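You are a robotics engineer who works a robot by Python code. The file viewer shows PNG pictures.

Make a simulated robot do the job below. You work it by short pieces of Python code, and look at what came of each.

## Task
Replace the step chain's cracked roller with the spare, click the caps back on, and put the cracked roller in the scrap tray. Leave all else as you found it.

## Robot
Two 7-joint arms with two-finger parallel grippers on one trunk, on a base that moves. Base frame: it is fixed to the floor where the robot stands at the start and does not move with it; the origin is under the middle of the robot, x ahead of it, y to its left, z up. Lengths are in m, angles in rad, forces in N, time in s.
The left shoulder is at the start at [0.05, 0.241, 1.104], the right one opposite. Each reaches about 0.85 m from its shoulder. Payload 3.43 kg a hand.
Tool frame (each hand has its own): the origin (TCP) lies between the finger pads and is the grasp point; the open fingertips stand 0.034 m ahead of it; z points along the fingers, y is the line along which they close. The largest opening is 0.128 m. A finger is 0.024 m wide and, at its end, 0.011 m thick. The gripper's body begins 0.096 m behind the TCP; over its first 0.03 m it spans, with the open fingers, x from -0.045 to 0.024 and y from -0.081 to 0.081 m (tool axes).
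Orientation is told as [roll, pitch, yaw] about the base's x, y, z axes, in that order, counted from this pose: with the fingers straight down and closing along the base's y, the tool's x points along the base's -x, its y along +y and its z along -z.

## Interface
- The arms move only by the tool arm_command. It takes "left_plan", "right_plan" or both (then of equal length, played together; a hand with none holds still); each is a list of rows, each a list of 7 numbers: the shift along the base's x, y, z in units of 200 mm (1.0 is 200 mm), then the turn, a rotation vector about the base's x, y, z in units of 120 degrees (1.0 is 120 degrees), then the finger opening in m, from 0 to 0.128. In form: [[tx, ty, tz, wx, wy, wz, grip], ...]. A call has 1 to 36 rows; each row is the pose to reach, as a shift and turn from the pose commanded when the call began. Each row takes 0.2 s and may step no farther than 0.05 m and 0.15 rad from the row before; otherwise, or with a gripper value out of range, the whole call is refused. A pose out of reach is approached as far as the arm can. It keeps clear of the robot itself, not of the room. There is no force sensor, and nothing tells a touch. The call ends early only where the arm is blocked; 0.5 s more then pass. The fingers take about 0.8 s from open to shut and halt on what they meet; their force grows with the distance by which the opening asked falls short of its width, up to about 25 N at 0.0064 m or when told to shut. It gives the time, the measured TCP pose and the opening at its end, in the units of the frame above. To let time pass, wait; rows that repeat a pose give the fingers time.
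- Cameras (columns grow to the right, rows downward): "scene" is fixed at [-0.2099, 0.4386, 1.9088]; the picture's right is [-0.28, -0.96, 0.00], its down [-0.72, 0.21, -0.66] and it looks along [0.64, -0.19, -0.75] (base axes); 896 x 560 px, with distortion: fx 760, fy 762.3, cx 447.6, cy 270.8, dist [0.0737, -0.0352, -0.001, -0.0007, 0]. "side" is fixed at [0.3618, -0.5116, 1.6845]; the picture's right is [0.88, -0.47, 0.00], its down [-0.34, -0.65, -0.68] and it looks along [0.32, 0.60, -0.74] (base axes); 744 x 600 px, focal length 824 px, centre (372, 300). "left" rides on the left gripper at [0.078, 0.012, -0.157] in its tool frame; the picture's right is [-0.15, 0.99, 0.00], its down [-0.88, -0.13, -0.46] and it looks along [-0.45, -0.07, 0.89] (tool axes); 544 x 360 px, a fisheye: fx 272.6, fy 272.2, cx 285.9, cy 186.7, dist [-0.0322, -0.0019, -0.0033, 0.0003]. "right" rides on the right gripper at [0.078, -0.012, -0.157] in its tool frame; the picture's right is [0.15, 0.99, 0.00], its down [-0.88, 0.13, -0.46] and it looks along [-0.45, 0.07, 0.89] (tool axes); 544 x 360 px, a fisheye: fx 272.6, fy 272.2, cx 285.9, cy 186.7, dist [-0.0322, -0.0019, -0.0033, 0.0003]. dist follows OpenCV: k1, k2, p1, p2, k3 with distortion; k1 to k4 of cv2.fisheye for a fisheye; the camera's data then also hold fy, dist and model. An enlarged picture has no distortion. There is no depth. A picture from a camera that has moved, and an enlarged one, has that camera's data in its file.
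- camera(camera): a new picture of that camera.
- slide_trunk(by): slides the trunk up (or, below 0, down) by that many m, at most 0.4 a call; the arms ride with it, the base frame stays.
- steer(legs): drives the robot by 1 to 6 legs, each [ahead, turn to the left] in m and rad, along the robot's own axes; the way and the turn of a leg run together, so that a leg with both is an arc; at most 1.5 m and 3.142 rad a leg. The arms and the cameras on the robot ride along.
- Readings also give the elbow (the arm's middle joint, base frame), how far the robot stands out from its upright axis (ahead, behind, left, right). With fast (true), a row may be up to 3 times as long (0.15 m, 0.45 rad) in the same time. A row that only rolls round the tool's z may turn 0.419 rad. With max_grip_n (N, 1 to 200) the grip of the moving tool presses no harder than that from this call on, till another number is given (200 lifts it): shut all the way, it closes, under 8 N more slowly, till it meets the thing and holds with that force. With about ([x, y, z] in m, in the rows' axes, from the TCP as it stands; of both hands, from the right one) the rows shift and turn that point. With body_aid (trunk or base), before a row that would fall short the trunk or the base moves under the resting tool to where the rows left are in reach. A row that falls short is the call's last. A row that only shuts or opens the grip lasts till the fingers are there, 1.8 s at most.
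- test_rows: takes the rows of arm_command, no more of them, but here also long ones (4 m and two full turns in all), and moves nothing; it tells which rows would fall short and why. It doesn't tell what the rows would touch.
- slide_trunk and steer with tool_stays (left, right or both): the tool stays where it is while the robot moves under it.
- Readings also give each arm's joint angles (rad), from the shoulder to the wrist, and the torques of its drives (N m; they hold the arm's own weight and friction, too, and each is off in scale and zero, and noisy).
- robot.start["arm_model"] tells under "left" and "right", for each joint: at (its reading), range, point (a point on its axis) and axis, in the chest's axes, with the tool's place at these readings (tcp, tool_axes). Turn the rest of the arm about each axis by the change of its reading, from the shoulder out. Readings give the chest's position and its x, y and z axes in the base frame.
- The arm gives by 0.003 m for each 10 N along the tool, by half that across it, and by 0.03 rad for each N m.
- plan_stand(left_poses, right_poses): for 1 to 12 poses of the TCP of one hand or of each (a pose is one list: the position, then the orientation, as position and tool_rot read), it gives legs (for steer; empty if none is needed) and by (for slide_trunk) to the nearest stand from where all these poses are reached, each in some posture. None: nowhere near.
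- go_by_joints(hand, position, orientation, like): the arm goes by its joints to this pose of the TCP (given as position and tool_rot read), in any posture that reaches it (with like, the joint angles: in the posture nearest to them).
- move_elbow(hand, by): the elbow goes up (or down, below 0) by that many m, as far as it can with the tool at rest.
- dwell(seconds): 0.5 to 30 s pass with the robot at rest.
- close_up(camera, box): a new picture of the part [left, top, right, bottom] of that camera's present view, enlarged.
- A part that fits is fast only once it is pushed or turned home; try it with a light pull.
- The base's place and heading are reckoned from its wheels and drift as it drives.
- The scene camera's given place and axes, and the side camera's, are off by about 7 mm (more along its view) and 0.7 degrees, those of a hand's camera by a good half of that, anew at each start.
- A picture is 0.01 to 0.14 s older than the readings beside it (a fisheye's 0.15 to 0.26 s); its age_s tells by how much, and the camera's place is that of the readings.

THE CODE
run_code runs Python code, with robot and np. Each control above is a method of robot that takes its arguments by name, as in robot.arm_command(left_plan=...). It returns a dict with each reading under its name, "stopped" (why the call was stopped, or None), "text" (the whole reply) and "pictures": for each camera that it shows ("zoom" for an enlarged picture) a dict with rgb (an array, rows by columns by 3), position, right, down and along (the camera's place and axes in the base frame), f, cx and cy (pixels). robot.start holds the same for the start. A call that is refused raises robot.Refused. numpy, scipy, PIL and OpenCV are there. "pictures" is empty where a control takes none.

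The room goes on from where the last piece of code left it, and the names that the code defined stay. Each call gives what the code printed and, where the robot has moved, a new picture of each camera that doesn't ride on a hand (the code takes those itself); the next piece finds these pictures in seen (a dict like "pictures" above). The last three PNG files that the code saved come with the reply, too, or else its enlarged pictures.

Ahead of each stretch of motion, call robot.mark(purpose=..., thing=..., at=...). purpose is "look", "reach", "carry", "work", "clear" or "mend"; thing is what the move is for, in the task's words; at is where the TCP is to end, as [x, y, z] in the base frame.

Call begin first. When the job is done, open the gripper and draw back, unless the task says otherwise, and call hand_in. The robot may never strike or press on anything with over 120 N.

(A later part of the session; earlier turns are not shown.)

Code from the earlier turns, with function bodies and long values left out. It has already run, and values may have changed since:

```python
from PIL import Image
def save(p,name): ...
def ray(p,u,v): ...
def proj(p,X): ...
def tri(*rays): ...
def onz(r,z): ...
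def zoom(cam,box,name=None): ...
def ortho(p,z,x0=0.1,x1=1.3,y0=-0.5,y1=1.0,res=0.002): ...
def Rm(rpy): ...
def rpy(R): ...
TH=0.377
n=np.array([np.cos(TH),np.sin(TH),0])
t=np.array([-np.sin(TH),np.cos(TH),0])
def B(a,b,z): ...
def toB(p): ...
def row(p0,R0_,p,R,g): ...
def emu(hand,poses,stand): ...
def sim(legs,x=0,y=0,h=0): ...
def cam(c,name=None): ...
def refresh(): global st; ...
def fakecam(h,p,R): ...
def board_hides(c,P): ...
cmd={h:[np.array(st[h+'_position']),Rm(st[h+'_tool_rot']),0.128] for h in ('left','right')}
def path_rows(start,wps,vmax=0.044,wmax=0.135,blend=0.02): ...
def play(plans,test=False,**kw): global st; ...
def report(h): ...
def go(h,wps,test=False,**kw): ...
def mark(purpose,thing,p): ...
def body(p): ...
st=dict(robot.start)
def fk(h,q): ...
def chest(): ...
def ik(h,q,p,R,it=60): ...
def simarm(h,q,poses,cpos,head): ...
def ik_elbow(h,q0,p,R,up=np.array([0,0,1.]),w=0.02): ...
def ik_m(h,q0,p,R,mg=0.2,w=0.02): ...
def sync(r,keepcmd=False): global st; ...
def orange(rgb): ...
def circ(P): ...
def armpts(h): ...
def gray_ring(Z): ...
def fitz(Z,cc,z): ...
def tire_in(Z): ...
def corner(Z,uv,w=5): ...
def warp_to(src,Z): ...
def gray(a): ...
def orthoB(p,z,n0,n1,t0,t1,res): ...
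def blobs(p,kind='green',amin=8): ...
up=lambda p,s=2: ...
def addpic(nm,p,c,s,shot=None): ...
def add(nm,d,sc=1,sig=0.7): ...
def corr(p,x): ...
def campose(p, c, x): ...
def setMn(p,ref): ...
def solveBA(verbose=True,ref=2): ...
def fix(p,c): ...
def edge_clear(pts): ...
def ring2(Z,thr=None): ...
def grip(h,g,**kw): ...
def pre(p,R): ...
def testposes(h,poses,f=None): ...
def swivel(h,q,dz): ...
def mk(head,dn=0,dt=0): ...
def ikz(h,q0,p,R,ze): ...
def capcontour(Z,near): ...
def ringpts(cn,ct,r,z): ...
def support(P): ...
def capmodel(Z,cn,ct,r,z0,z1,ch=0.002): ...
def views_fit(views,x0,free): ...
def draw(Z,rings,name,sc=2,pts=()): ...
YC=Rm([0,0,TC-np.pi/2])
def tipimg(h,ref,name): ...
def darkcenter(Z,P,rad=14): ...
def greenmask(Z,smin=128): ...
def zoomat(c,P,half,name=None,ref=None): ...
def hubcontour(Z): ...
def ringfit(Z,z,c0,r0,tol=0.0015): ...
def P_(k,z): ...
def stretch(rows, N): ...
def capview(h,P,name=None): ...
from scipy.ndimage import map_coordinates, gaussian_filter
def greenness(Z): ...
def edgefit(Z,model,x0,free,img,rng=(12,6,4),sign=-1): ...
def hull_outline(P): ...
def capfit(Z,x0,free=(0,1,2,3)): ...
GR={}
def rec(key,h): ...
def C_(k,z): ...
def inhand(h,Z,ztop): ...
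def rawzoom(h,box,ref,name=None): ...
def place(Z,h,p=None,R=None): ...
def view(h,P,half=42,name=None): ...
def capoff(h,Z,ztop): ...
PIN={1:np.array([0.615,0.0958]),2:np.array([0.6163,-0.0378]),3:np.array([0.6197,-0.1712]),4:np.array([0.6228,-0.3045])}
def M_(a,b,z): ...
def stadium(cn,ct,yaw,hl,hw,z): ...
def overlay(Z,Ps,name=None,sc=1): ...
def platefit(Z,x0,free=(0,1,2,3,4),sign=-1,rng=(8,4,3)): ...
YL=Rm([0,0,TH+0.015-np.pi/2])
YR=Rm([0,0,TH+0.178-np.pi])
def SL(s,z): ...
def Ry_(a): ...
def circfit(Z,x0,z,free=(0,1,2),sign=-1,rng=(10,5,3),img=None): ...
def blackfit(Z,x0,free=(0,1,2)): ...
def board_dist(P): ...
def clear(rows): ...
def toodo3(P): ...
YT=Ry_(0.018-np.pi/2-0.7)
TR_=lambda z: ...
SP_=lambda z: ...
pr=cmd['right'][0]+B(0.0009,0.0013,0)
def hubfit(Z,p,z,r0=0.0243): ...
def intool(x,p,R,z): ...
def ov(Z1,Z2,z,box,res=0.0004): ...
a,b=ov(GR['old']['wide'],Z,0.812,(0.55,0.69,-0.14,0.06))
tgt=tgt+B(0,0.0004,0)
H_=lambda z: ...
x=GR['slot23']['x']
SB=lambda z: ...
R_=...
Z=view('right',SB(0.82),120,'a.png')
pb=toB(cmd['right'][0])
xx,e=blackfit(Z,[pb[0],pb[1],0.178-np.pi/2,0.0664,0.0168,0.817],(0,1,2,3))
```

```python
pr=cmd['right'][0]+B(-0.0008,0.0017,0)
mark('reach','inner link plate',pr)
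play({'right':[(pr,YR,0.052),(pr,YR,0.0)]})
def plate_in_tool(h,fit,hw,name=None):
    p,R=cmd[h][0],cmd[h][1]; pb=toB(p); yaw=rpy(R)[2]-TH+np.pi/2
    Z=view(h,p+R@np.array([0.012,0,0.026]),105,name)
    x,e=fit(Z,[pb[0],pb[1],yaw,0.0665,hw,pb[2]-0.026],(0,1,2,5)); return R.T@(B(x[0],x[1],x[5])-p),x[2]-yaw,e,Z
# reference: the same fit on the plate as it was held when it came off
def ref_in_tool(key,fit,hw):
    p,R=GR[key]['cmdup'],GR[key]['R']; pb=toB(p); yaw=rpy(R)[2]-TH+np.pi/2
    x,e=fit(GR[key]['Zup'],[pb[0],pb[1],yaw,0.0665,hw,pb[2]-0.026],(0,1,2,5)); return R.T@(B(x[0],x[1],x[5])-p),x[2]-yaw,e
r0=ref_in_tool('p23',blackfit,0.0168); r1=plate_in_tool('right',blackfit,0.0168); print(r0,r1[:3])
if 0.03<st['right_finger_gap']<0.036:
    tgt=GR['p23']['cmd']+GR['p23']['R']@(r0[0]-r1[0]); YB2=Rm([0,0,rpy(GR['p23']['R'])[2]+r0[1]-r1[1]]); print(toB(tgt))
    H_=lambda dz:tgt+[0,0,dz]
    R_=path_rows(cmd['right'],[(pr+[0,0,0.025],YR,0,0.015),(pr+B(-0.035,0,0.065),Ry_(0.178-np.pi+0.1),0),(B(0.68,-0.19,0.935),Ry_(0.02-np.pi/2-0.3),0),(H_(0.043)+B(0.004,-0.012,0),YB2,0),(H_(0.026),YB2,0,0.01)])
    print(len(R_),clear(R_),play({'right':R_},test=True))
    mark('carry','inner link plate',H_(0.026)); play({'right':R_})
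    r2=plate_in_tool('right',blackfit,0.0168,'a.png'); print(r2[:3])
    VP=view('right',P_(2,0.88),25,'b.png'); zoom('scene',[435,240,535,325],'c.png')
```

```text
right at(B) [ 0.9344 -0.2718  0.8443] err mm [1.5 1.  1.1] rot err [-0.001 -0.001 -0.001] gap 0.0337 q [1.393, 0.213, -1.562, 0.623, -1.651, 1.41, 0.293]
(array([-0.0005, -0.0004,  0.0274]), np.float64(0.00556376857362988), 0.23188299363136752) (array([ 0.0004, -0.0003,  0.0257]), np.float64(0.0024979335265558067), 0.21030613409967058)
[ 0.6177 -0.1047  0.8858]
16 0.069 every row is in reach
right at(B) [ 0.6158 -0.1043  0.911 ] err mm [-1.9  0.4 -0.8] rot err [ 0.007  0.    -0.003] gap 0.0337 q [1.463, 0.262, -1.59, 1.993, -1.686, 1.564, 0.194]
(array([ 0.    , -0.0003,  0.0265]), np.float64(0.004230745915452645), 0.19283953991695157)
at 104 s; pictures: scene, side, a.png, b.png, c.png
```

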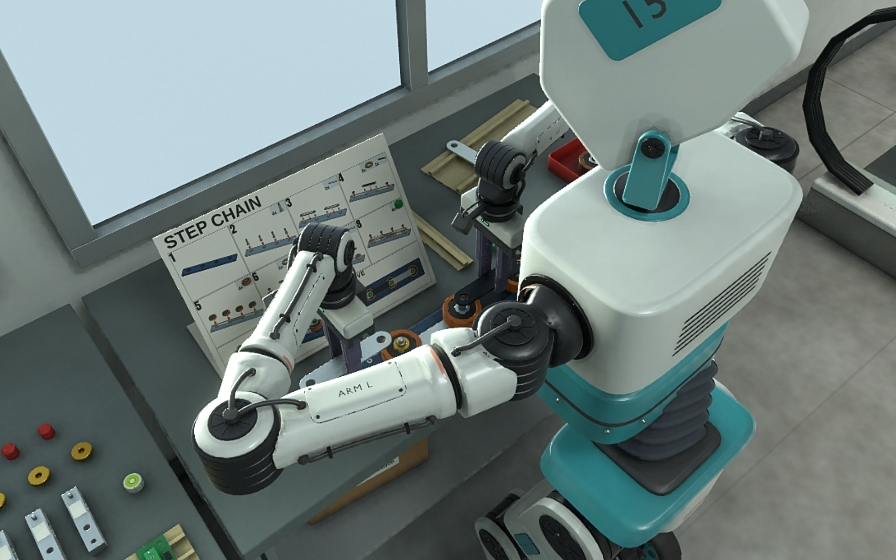

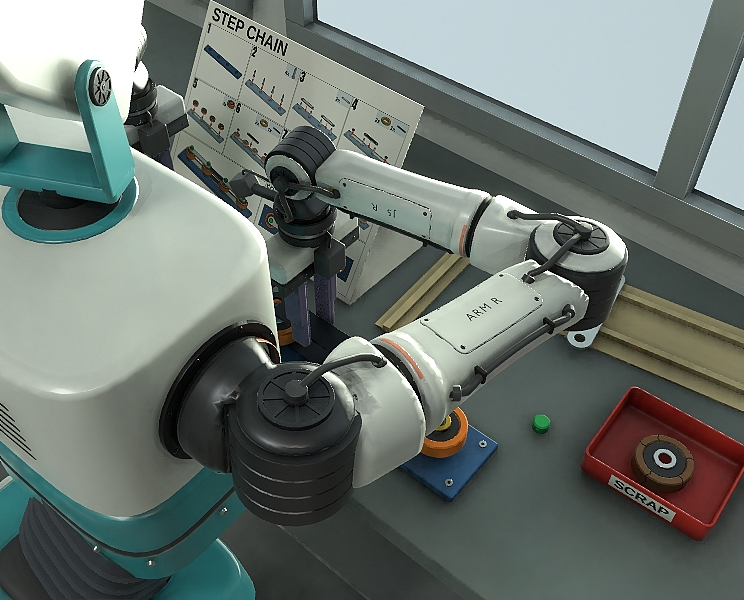

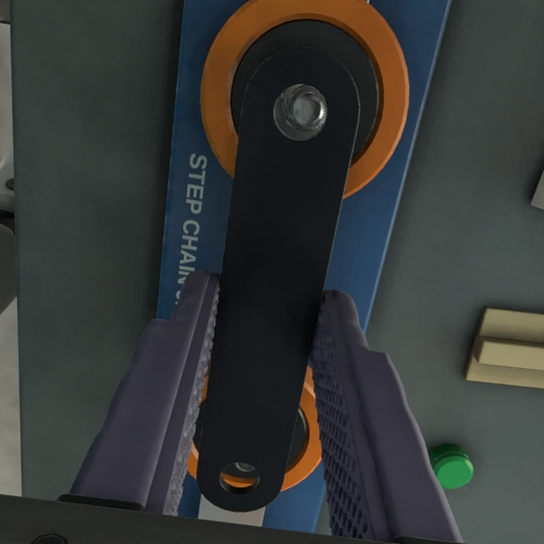

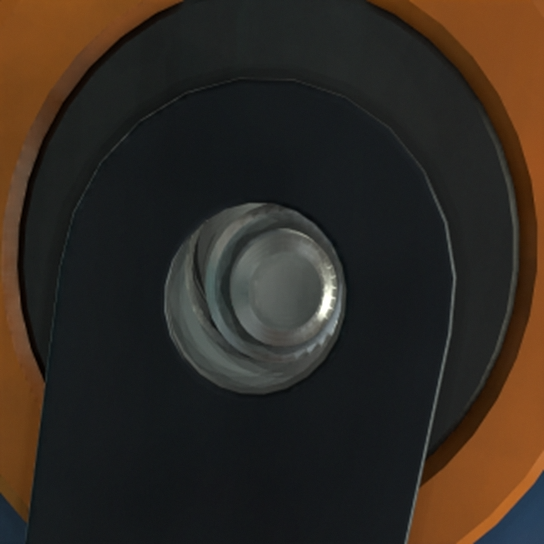

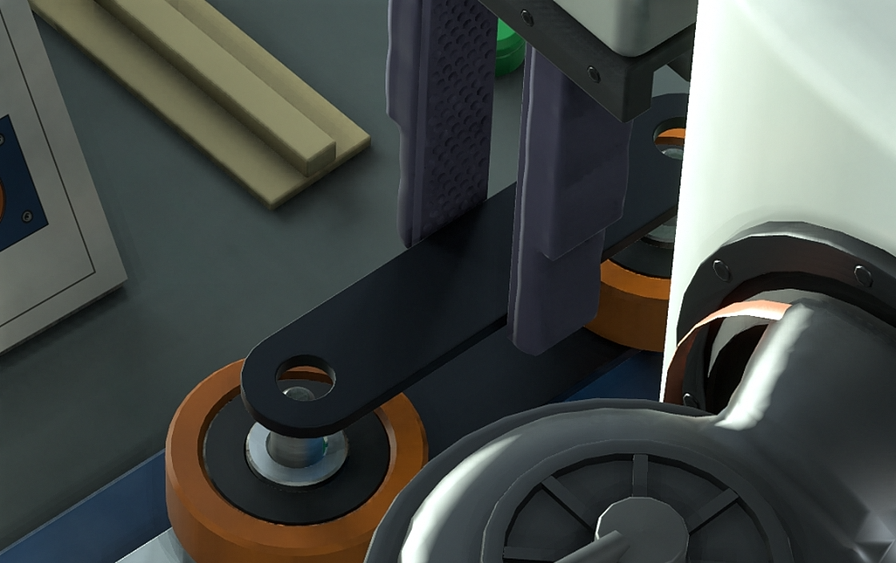

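```python
zt=cmd['right'][0][2]-0.0265
print('hole',toB(onz(ray(VP,255,298),zt)),'pin',toB(onz(ray(VP,287,287),0.875)))
VQ=view('right',P_(3,0.875),22,'a.png')
pb=toB(cmd['right'][0]); Z=r2[3]; x,e=blackfit(Z,[pb[0],pb[1],0.024,0.0665,0.0168,zt],(0,1,2)); u=np.array([-np.sin(x[2]),np.cos(x[2])]); print('holes',x[:2]+0.0665*u,x[:2]-0.0665*u)
def tirefit(Z,c0,z=0.852,r0=0.0246):
    a=np.asarray(Z['rgb']).astype(float); img=gaussian_filter((a[...,0]-a[...,2])/(a.sum(2)+20),1.0)
    return circfit(Z,[c0[0],c0[1],r0],z,sign=1,rng=(8,4,3),img=img,free=(0,1))
print('roller2',tirefit(Z,PIN[2]),'roller3',tirefit(Z,PIN[3]))
```

```text
hole [ 0.6156 -0.0377  0.8853] pin [ 0.6189 -0.0372  0.875 ]
holes [ 0.6155 -0.0382] [ 0.6193 -0.1712]
roller2 (array([ 0.6187, -0.0373,  0.0246]), 0.2431934561257359) roller3 (array([ 0.6225, -0.1723,  0.0246]), 0.13320418490064534)
at 104 s; pictures: a.png
```

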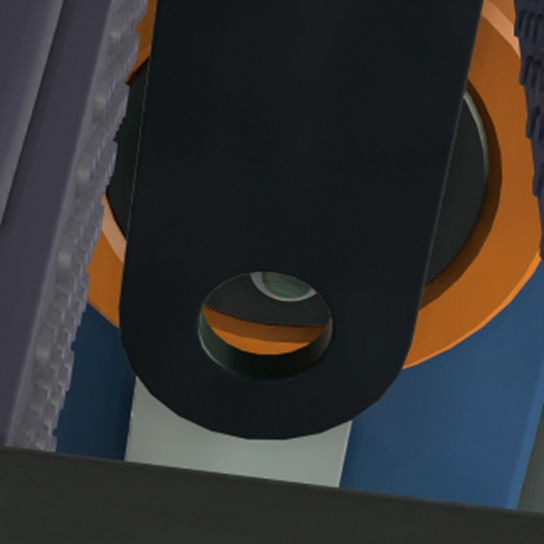

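```python
tgt=tgt+B(0.003,0.0004,0.0005)
mark('carry','inner link plate',H_(0))
play({'right':[(H_(0.0245),YB2,0),(H_(0.02),YB2,0),(H_(0.014),YB2,0)]}); print(st['right_joint torques'])
def align(h,fit,hw,a,b,name=None):
    pb=toB(cmd[h][0]); zt=pb[2]-0.0265; Z=view(h,B(pb[0],pb[1]+0.012,zt),105,name)
    x,e=fit(Z,[pb[0],pb[1],rpy(cmd[h][1])[2]-TH+np.pi/2,0.0665,hw,zt],(0,1,2)); u=np.array([-np.sin(x[2]),np.cos(x[2])])
    ra=tirefit(Z,x[:2]+0.0665*u)[0][:2]; rb=tirefit(Z,x[:2]-0.0665*u)[0][:2]
    print('roller minus hole, mm: near',np.round((ra-x[:2]-0.0665*u)*1000,1),'far',np.round((rb-x[:2]+0.0665*u)*1000,1)); return Z
align('right',blackfit,0.0168,2,3,'a.png'); VP=view('right',P_(2,0.875),25,'b.png'); VQ=view('right',P_(3,0.875),22,'c.png')
```

```text
right at(B) [ 0.6195 -0.103   0.902 ] err mm [-1.2  1.3  1.7] rot err [ 0.007  0.    -0.003] gap 0.0337 q [1.447, 0.26, -1.607, 1.979, -1.71, 1.55, 0.182]
[12.29, -0.82, 7.06, 0.46, -0.11, -0.14, 0.04]
roller minus hole, mm: near [-0.6  0.5] far [-1.   1.3]
at 105 s; pictures: scene, side, a.png, b.png, c.png
```

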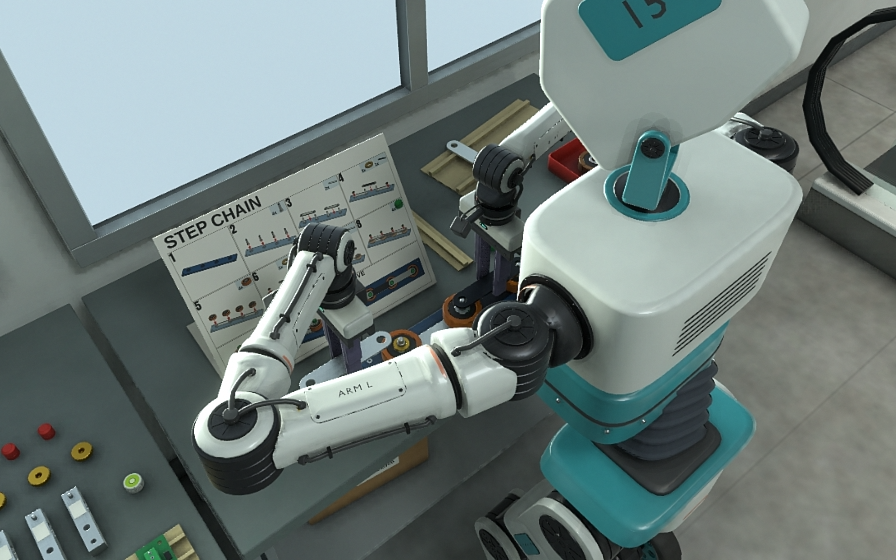

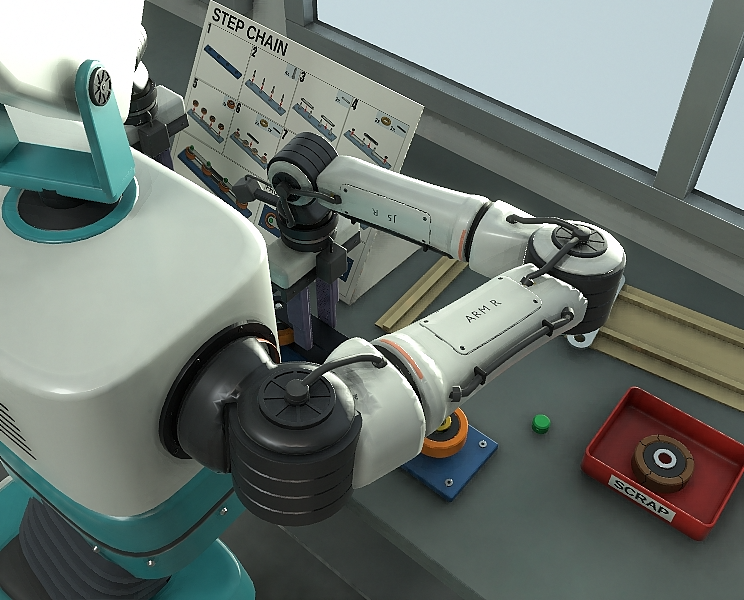

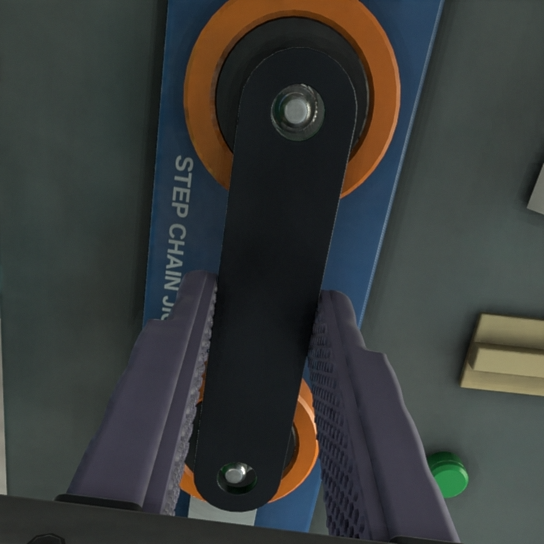

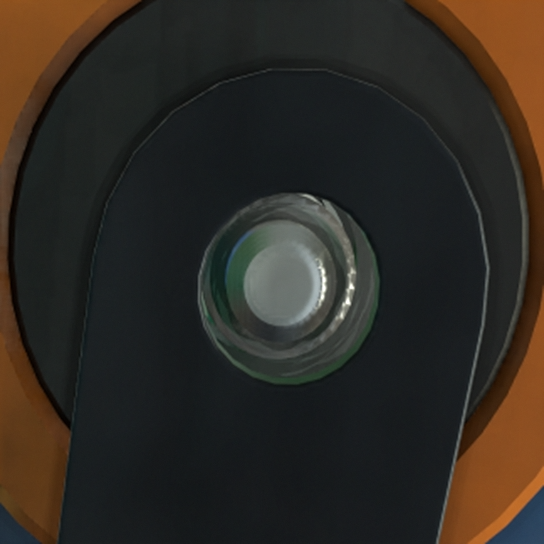

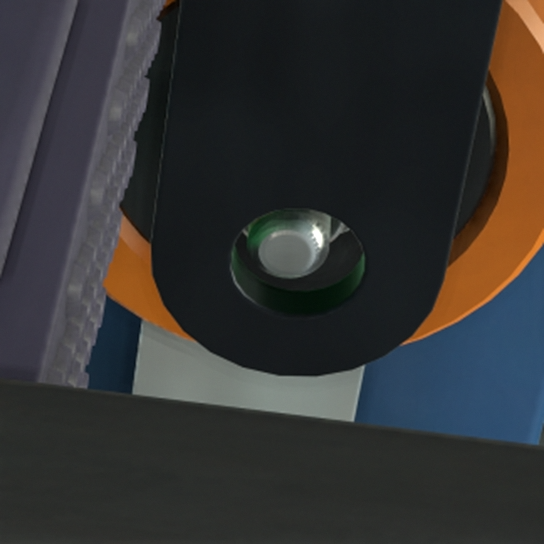

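```python
tgt=tgt+B(-0.0008,0.0006,0)
go('right',[(H_(0.010),YB2,0,0.004),(H_(-0.001),YB2,0,0.005)]); print(st['right_joint torques'])
align('right',blackfit,0.0168,2,3,'a.png'); VQ=view('right',P_(3,0.865),30,'b.png'); zoom('scene',[435,240,535,325],'c.png');
```

```text
right at(B) [ 0.619  -0.104   0.8868] err mm [-0.9 -0.3  1.5] rot err [ 0.002  0.002 -0.002] gap 0.0337 q [1.424, 0.255, -1.634, 1.965, -1.74, 1.532, 0.18]
[12.32, -1.47, 7.21, 0.57, -0.5, -0.75, 0.08]
roller minus hole, mm: near [0.1 0.6] far [0.  1.6]
at 107 s; pictures: scene, side, a.png, b.png, c.png
```

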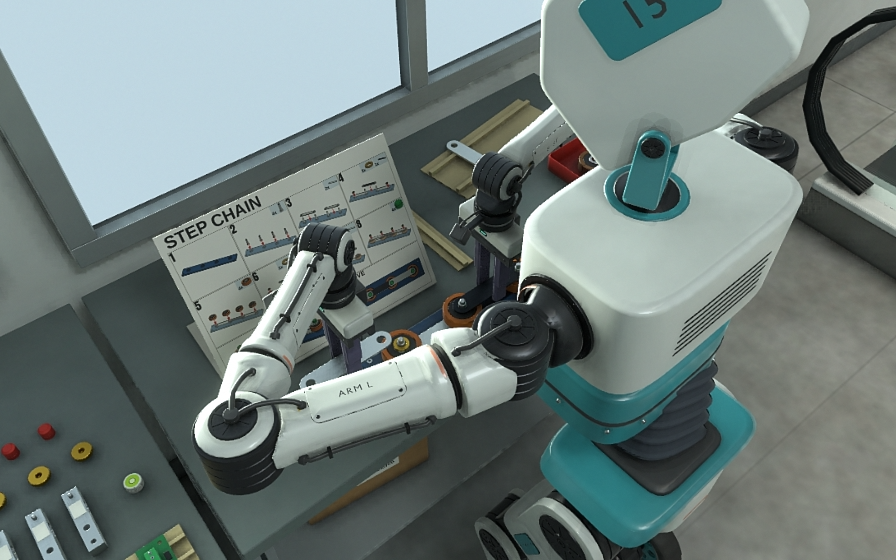

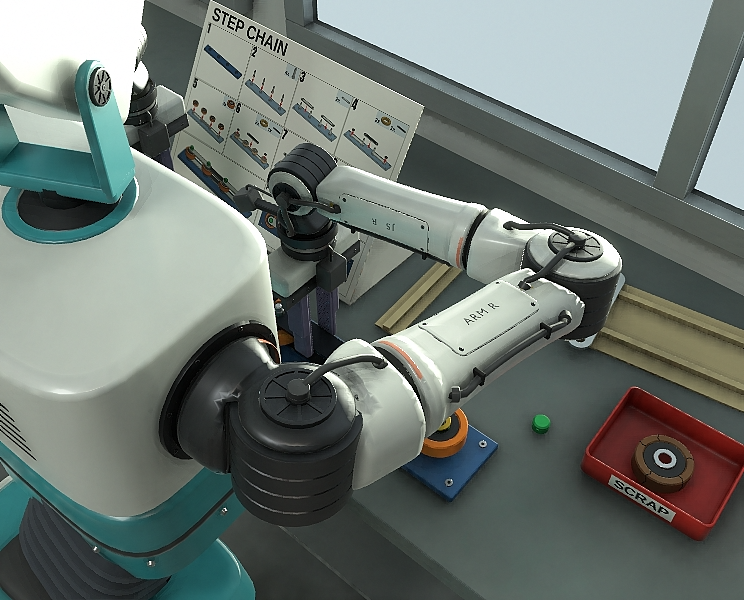

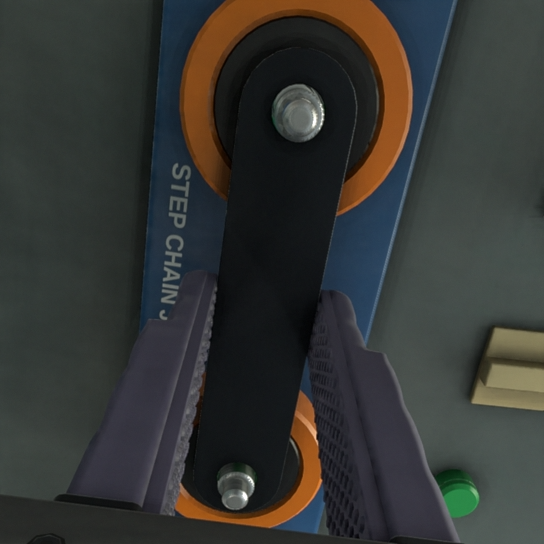

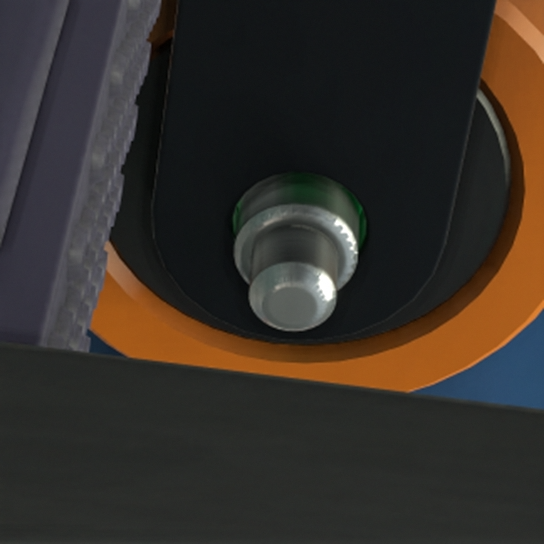

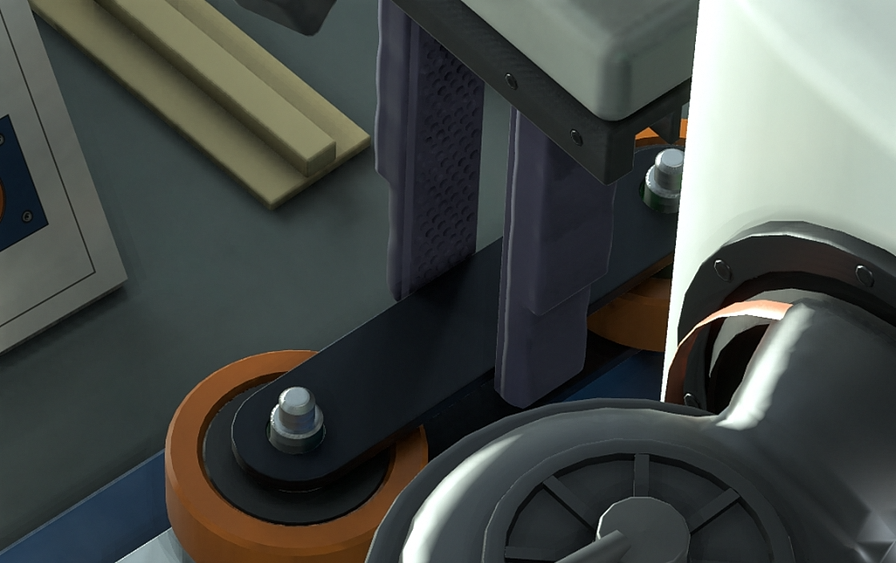

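```python
mark('clear','inner link plate',H_(0.035))
grip('right',0.054)
x=GR['slot34']['x']; SB=lambda z:B(x[0]-0.0008,x[1]+0.001,z)
R_=path_rows(cmd['right'],[(H_(0.025),YB2,0.054,0.02),(H_(0.045)+B(0.02,-0.03,0),YC,0.054),(B(0.70,-0.21,0.935),Ry_(0.02-np.pi/2-0.35),0.054),(SB(0.895)-0.02*n,YR,0.052),(SB(0.87),YR,0.052,0.025),(SB(0.8432),YR,0.052,0.014)])
tl=GR['p12']['cmd'].copy(); HL=lambda dz:tl+[0,0,dz]
L_=[(cmd['left'][0],cmd['left'][1],0.0)]*6+path_rows(cmd['left'],[(HL(0.036)+0.012*t,YL,0,0.028),(HL(0.022),YL,0,0.008)])
print(len(L_),len(R_),clear(R_),play({'left':L_,'right':R_},test=True))
mark('reach','outer link plate',SB(0.8432)); play({'left':L_,'right':R_})
Z=view('right',SB(0.82),120,'a.png'); pb=toB(cmd['right'][0]); xx,e=platefit(Z,[pb[0],pb[1],0.178-np.pi/2,0.0664,0.0169,0.817],(0,1,2,3)); print(xx,e,(xx[:2]-pb[:2])*1000,xx[2]-(0.178-np.pi/2))
align('left',platefit,0.017,1,2,'b.png'); VP=view('left',P_(1,0.88),25,'c.png')
```

```text
right at(B) [ 0.6199 -0.1023  0.8867] err mm [-0.1  1.4  1.4] rot err [ 0.002  0.002 -0.002] gap 0.0537 q [1.422, 0.253, -1.635, 1.96, -1.742, 1.531, 0.178]
15 17 0.076 every row is in reach
left at(B) [0.618  0.0283 0.9141] err mm [ 1.6 -1.2 -0.4] rot err [ 0.001 -0.002  0.004] gap 0.0336 q [1.58, 0.714, -1.689, 2.232, 1.506, -1.478, -0.086]
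right at(B) [ 0.9435 -0.3374  0.8449] err mm [-1.2  0.1  1.7] rot err [-0.006 -0.003  0.002] gap 0.0527 q [1.393, 0.293, -1.531, 0.565, -1.66, 1.421, 0.152]
[ 0.947  -0.3378 -1.3945  0.0658  0.0169  0.817 ] 0.4517718851455421 [ 2.3391 -0.3219] -0.0017394638328722678
roller minus hole, mm: near [-1.   0.5] far [-2.1 -0.1]
at 111 s; pictures: scene, side, a.png, b.png, c.png
```

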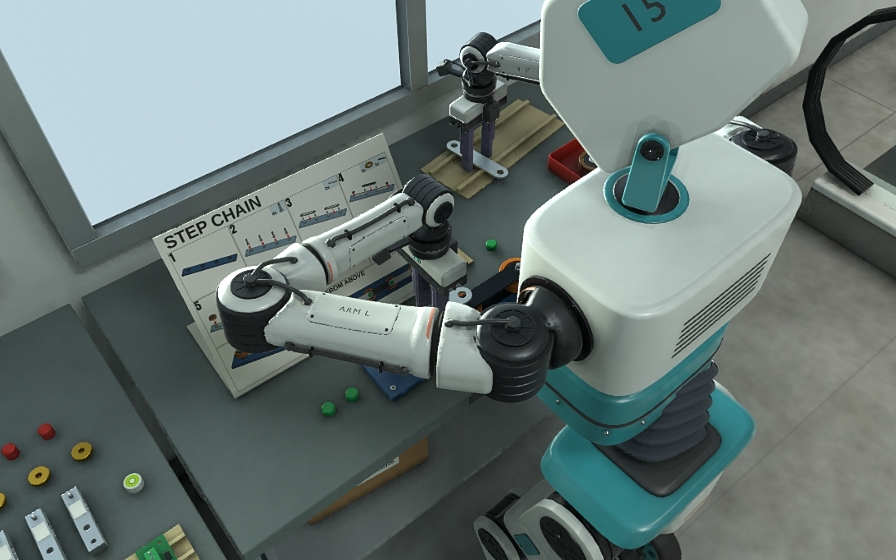

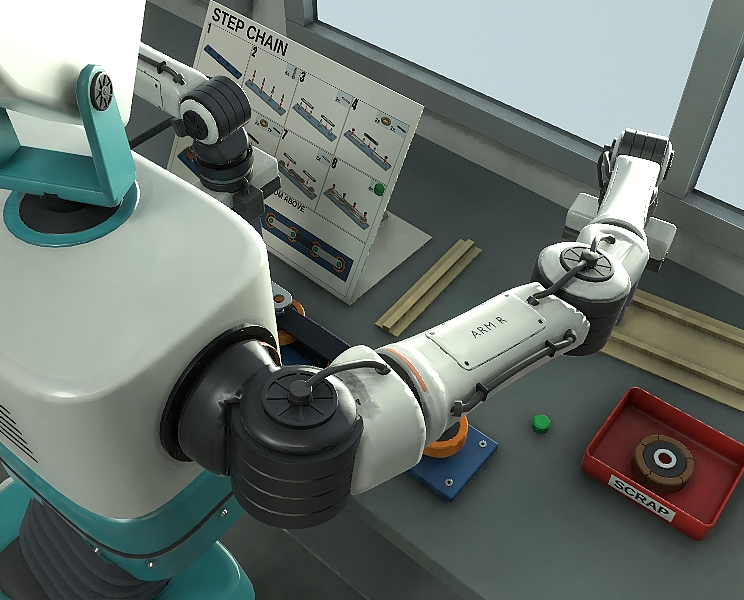

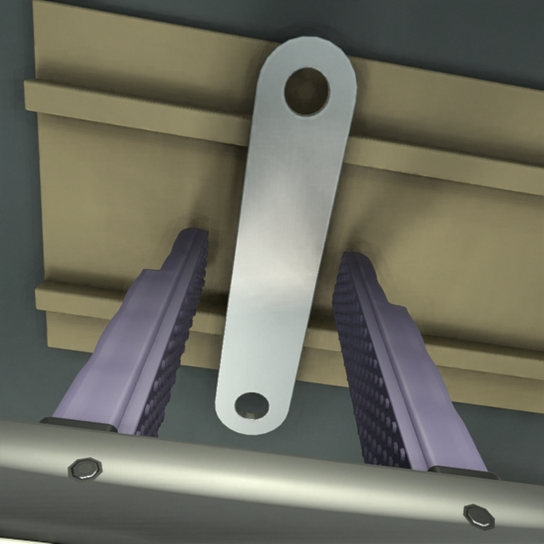

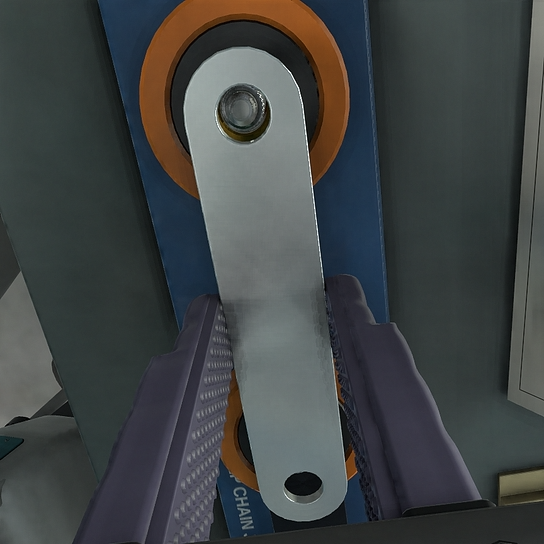

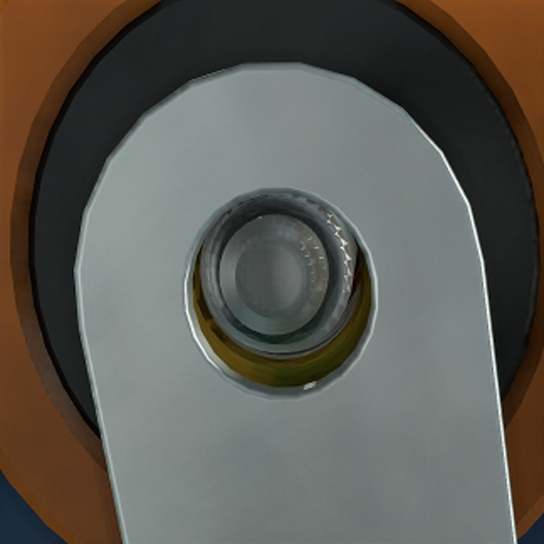

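```python
tl=tl+B(-0.0015,0.0005,0); YL2=Rm([0,0,rpy(YL)[2]-0.004])
pr=cmd['right'][0]+B(0.0015,-0.0002,-0.001)
mark('carry','outer link plates',HL(0))
play({'left':[(HL(0.019),YL2,0),(HL(0.013),YL2,0),(HL(0.009),YL2,0)],'right':[(pr,YR,0.052),(pr,YR,0.0),(pr,YR,0.0)]}); print(st['left_joint torques'])
align('left',platefit,0.017,1,2,'a.png'); VP=view('left',P_(1,0.875),25,'b.png'); VQ=view('left',P_(2,0.875),22,'c.png')
r0=ref_in_tool('p34',platefit,0.0169); r1=plate_in_tool('right',platefit,0.0169); print(r0,r1[:3])
```

```text
left at(B) [0.6148 0.0308 0.9009] err mm [-0.1  0.8 -0.6] rot err [ 0.001  0.    -0.001] gap 0.0336 q [1.553, 0.717, -1.71, 2.236, 1.466, -1.461, -0.091]
right at(B) [ 0.9458 -0.3381  0.8433] err mm [-0.3 -0.4  1.1] rot err [-0.001  0.003 -0.001] gap 0.0336 q [1.391, 0.267, -1.525, 0.511, -1.653, 1.421, 0.122]
[10.9, -0.43, 5.65, -0.58, 0.13, -0.15, 0.02]
roller minus hole, mm: near [ 1. -1.] far [ 0.8 -1.5]
(array([-0.    , -0.0002,  0.0263]), np.float64(0.0007070425429953064), 0.18499187589722207) (array([-0.0003, -0.0003,  0.0253]), np.float64(4.529314026324727e-05), 0.21162873846207628)
at 112 s; pictures: scene, side, a.png, b.png, c.png
```

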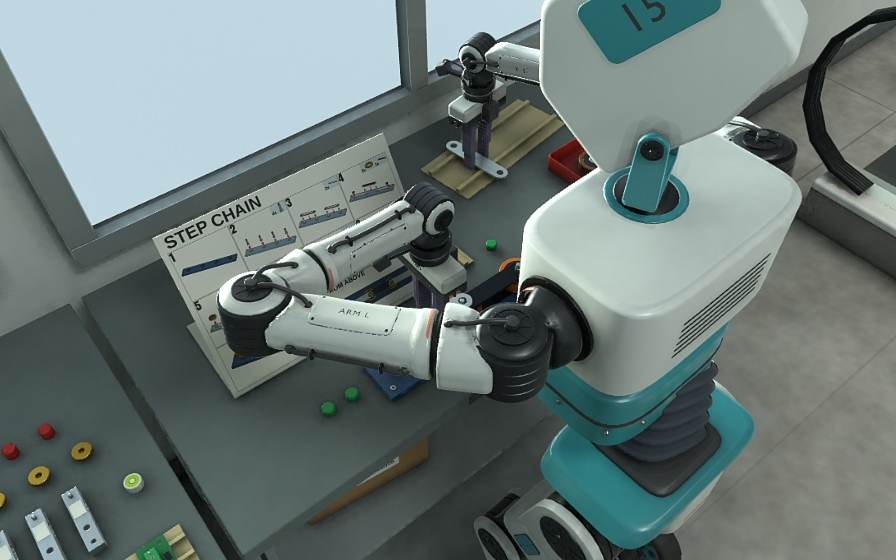

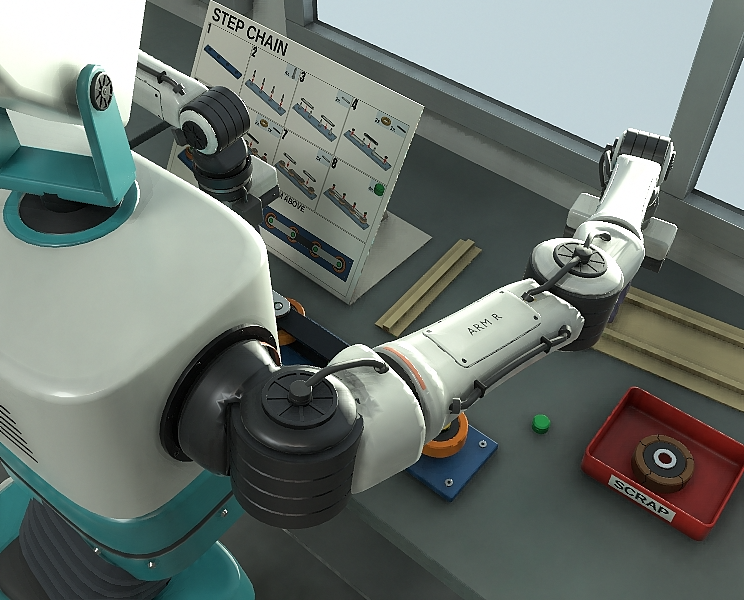

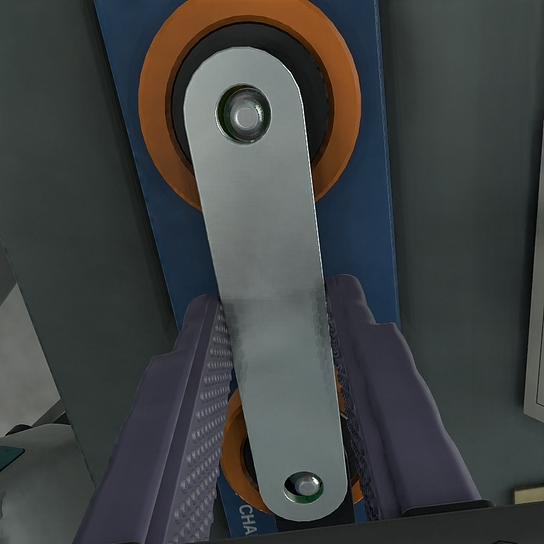

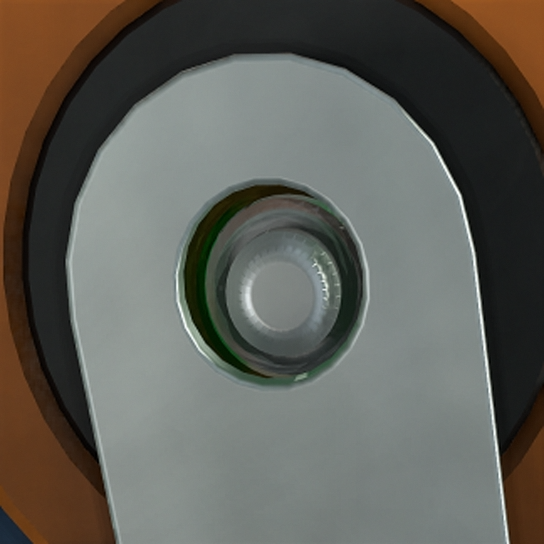

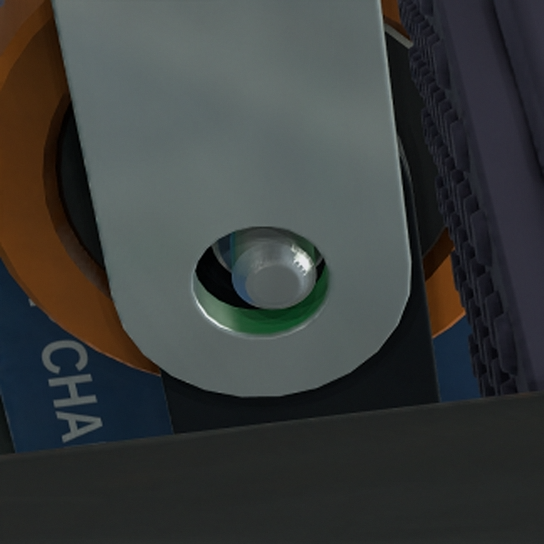

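```python
tl=tl+B(0.0007,-0.0008,0)
L_=[(HL(0.006),YL2,0),(HL(0.003),YL2,0),(HL(0.0005),YL2,0),(HL(-0.0012),YL2,0)]
tgt=GR['p34']['cmd']+GR['p34']['R']@(r0[0]-r1[0]); print(toB(tgt)); H_=lambda dz:tgt+[0,0,dz]
R_=path_rows(cmd['right'],[(pr+[0,0,0.025],YR,0,0.012),(pr+B(-0.035,0,0.065),Ry_(0.178-np.pi+0.1),0),(B(0.68,-0.26,0.935),Ry_(0.02-np.pi/2-0.25),0),(H_(0.038)+B(0.008,-0.004,0),YC,0),(H_(0.022),YC,0,0.009)])
print(len(R_),clear(R_),play({'left':L_,'right':R_},test=True))
mark('carry','outer link plates',H_(0.022)); play({'left':L_,'right':R_}); print(st['left_joint torques'])
Za=align('left',platefit,0.017,1,2); VQ=view('left',P_(2,0.87),24,'a.png')
Zb_=align('right',platefit,0.0169,3,4); Image.fromarray(np.hstack([Za['rgb'],Zb_['rgb']]).astype('uint8')).save('b.png'); VP=view('right',P_(3,0.88),25,'c.png')
```

```text
[ 0.6217 -0.2372  0.8914]
17 0.133 every row is in reach
left at(B) [0.6153 0.0285 0.8927] err mm [-0.4 -0.7  1.4] rot err [ 0.001 -0.001  0.001] gap 0.0336 q [1.531, 0.71, -1.728, 2.225, 1.433, -1.447, -0.084]
right at(B) [ 0.6217 -0.2371  0.9144] err mm [-0.   0.1  1. ] rot err [-0.     0.003 -0.001] gap 0.0336 q [1.468, 0.73, -1.585, 2.264, -1.679, 1.555, 0.0]
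[9.73, -2.03, 5.49, 0.2, 0.45, 0.44, 0.02]
roller minus hole, mm: near [ 0.4 -0.2] far [ 0.  -0.2]
roller minus hole, mm: near [-1.5 -0.3] far [-1.4  0.3]
at 116 s; pictures: scene, side, a.png, b.png, c.png
```

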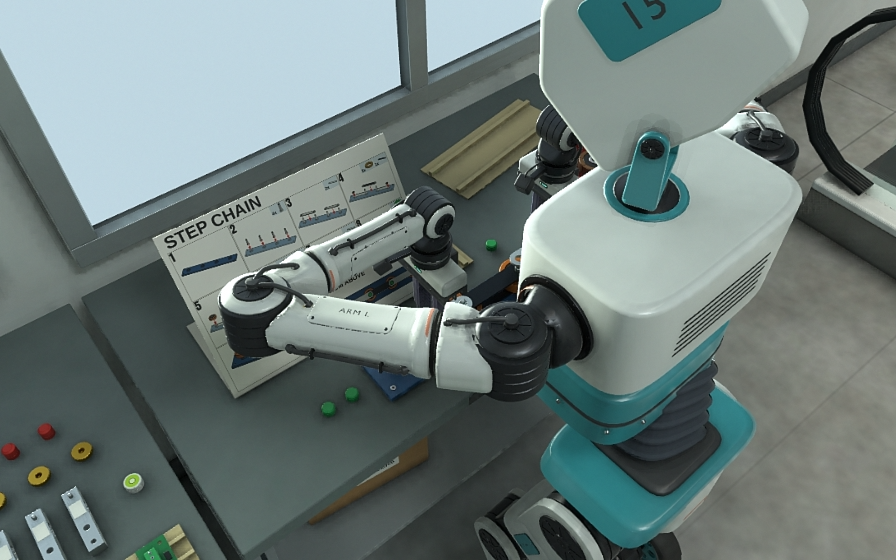

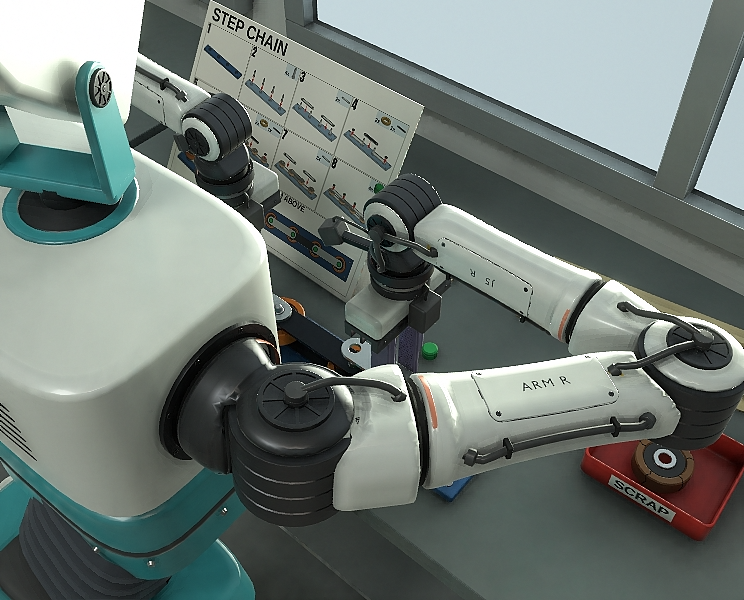

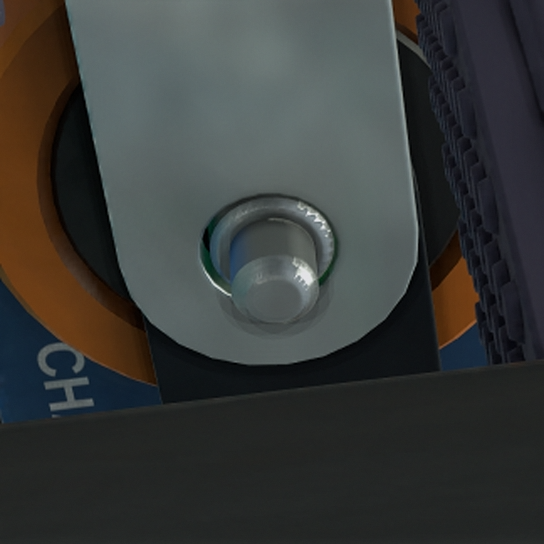

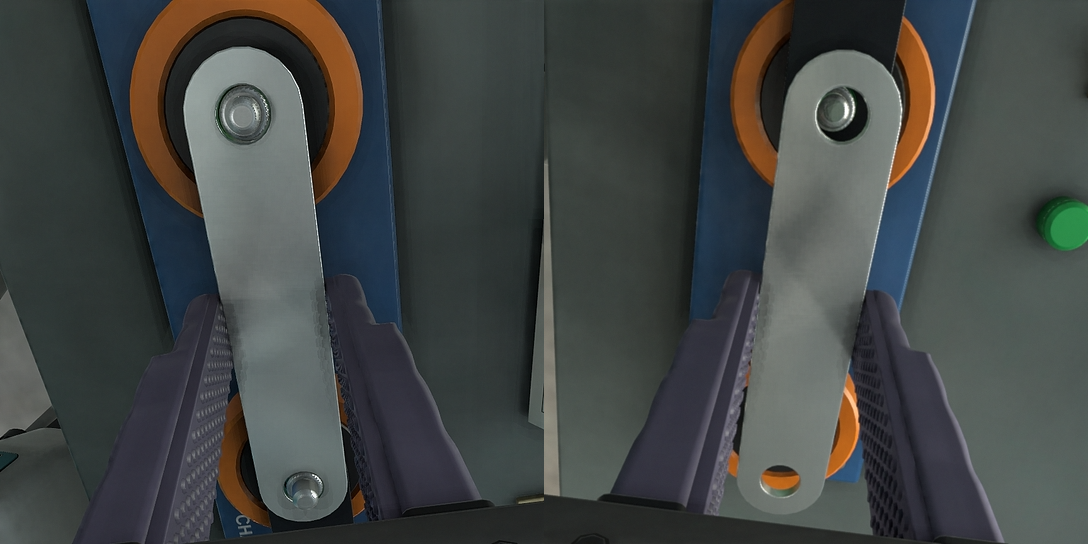

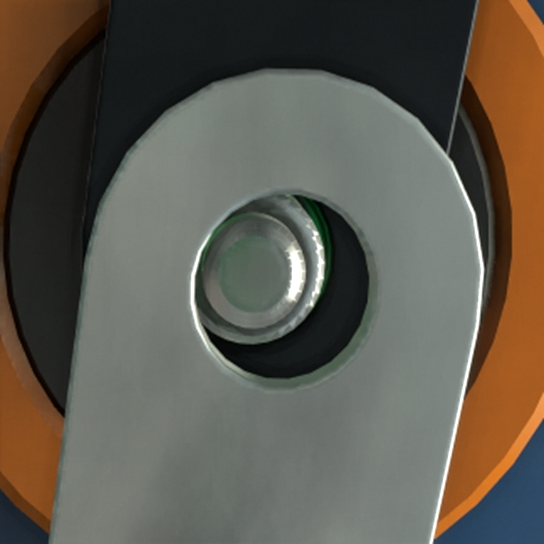

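```python
zt=cmd['right'][0][2]-0.0253
d=toB(onz(ray(VP,254,272),0.875))-toB(onz(ray(VP,285,291),zt)); print(d*1000)
tgt=tgt+B(-0.0015,0.0003,0)
mark('carry','outer link plate',H_(0))
play({'left':[(HL(0),YL2,0.054)]*3,'right':[(H_(0.019),YC,0),(H_(0.013),YC,0),(H_(0.009),YC,0)]}); print(st['right_joint torques'])
align('right',platefit,0.0169,3,4,'a.png'); VP=view('right',P_(3,0.875),25,'b.png'); VQ=view('right',P_(4,0.875),22,'c.png')
```

```text
[ -2.2395  -0.0264 -13.1493]
left at(B) [0.6155 0.0284 0.894 ] err mm [-0.2 -0.8  1.5] rot err [ 0.001 -0.001  0.001] gap 0.0536 q [1.532, 0.707, -1.724, 2.227, 1.435, -1.449, -0.082]
right at(B) [ 0.6206 -0.2353  0.9012] err mm [0.4 1.6 0.8] rot err [ 0.002  0.001 -0.001] gap 0.0336 q [1.442, 0.73, -1.606, 2.265, -1.721, 1.536, 0.005]
[10.88, -0.01, 6.35, 0.51, -0.11, -0.09, 0.14]
roller minus hole, mm: near [ 1.5 -0.4] far [1.7 0.6]
at 117 s; pictures: scene, side, a.png, b.png, c.png
```

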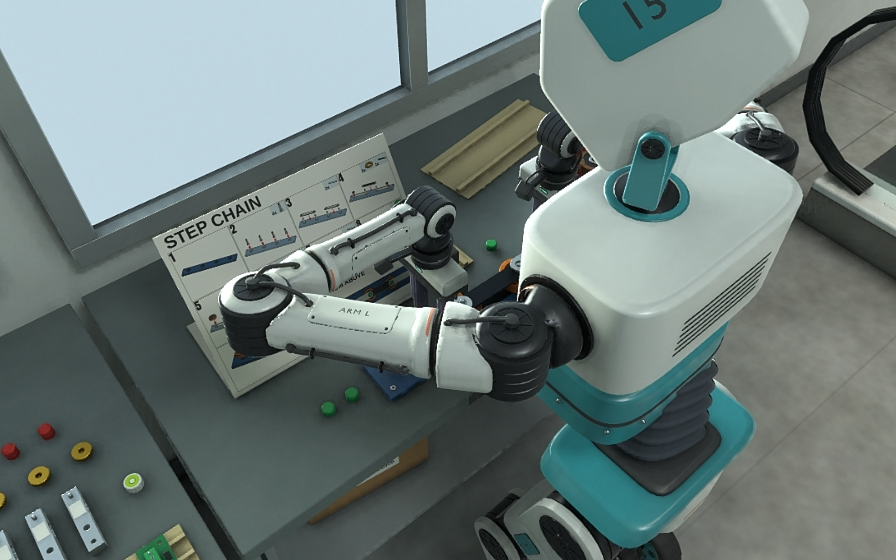

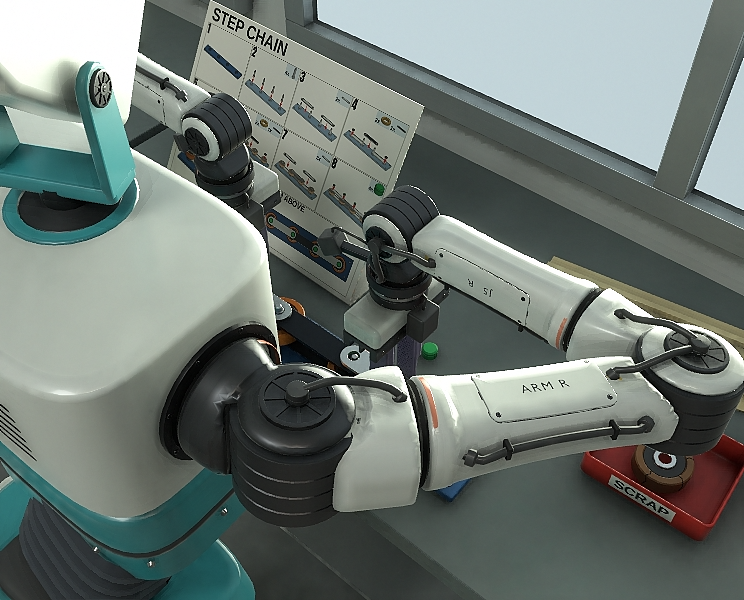

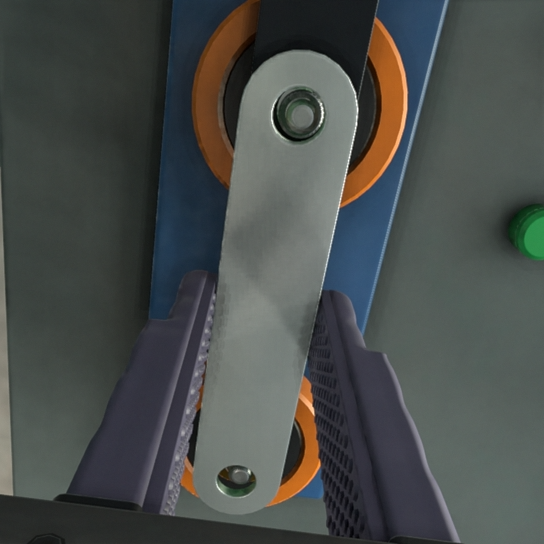

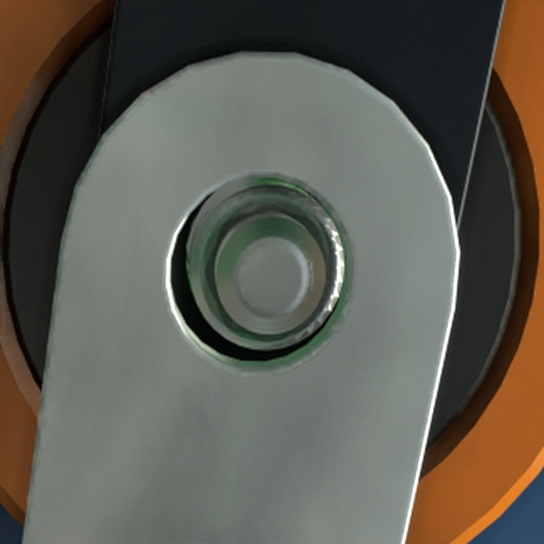

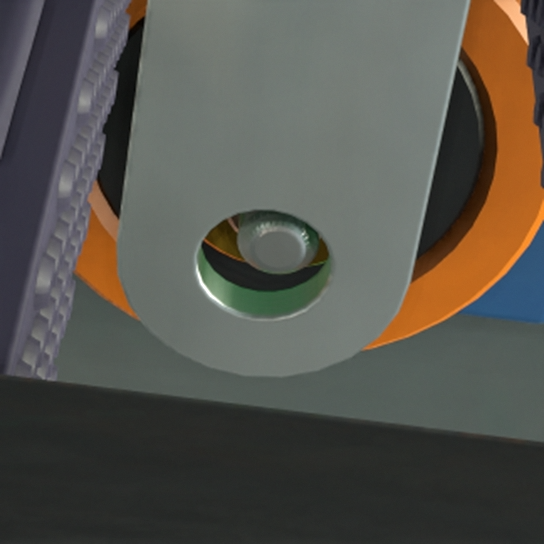

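```python
tgt=tgt+B(0.0009,0,0)
play({'right':[(H_(0.006),YC,0),(H_(0.003),YC,0),(H_(0.0005),YC,0),(H_(-0.0012),YC,0)]}); print(st['right_joint torques'])
Za=align('left',platefit,0.017,1,2); Zb_=align('right',platefit,0.0169,3,4); Image.fromarray(np.hstack([Za['rgb'],Zb_['rgb']]).astype('uint8')).save('a.png')
VQ=view('right',P_(4,0.868),30,'b.png'); zoom('side',[270,280,390,390],'c.png');
```

```text
right at(B) [ 0.6213 -0.2376  0.8911] err mm [ 0.2 -0.7  0.9] rot err [-0.     0.001 -0.001] gap 0.0336 q [1.422, 0.728, -1.623, 2.255, -1.751, 1.524, -0.002]
[11.37, -0.37, 5.96, 0.54, -0.02, -0.02, 0.12]
roller minus hole, mm: near [ 0.6 -0.2] far [ 0.2 -0.1]
roller minus hole, mm: near [ 0.4 -0.3] far [ 0.4 -0.5]
at 118 s; pictures: scene, side, a.png, b.png, c.png
```

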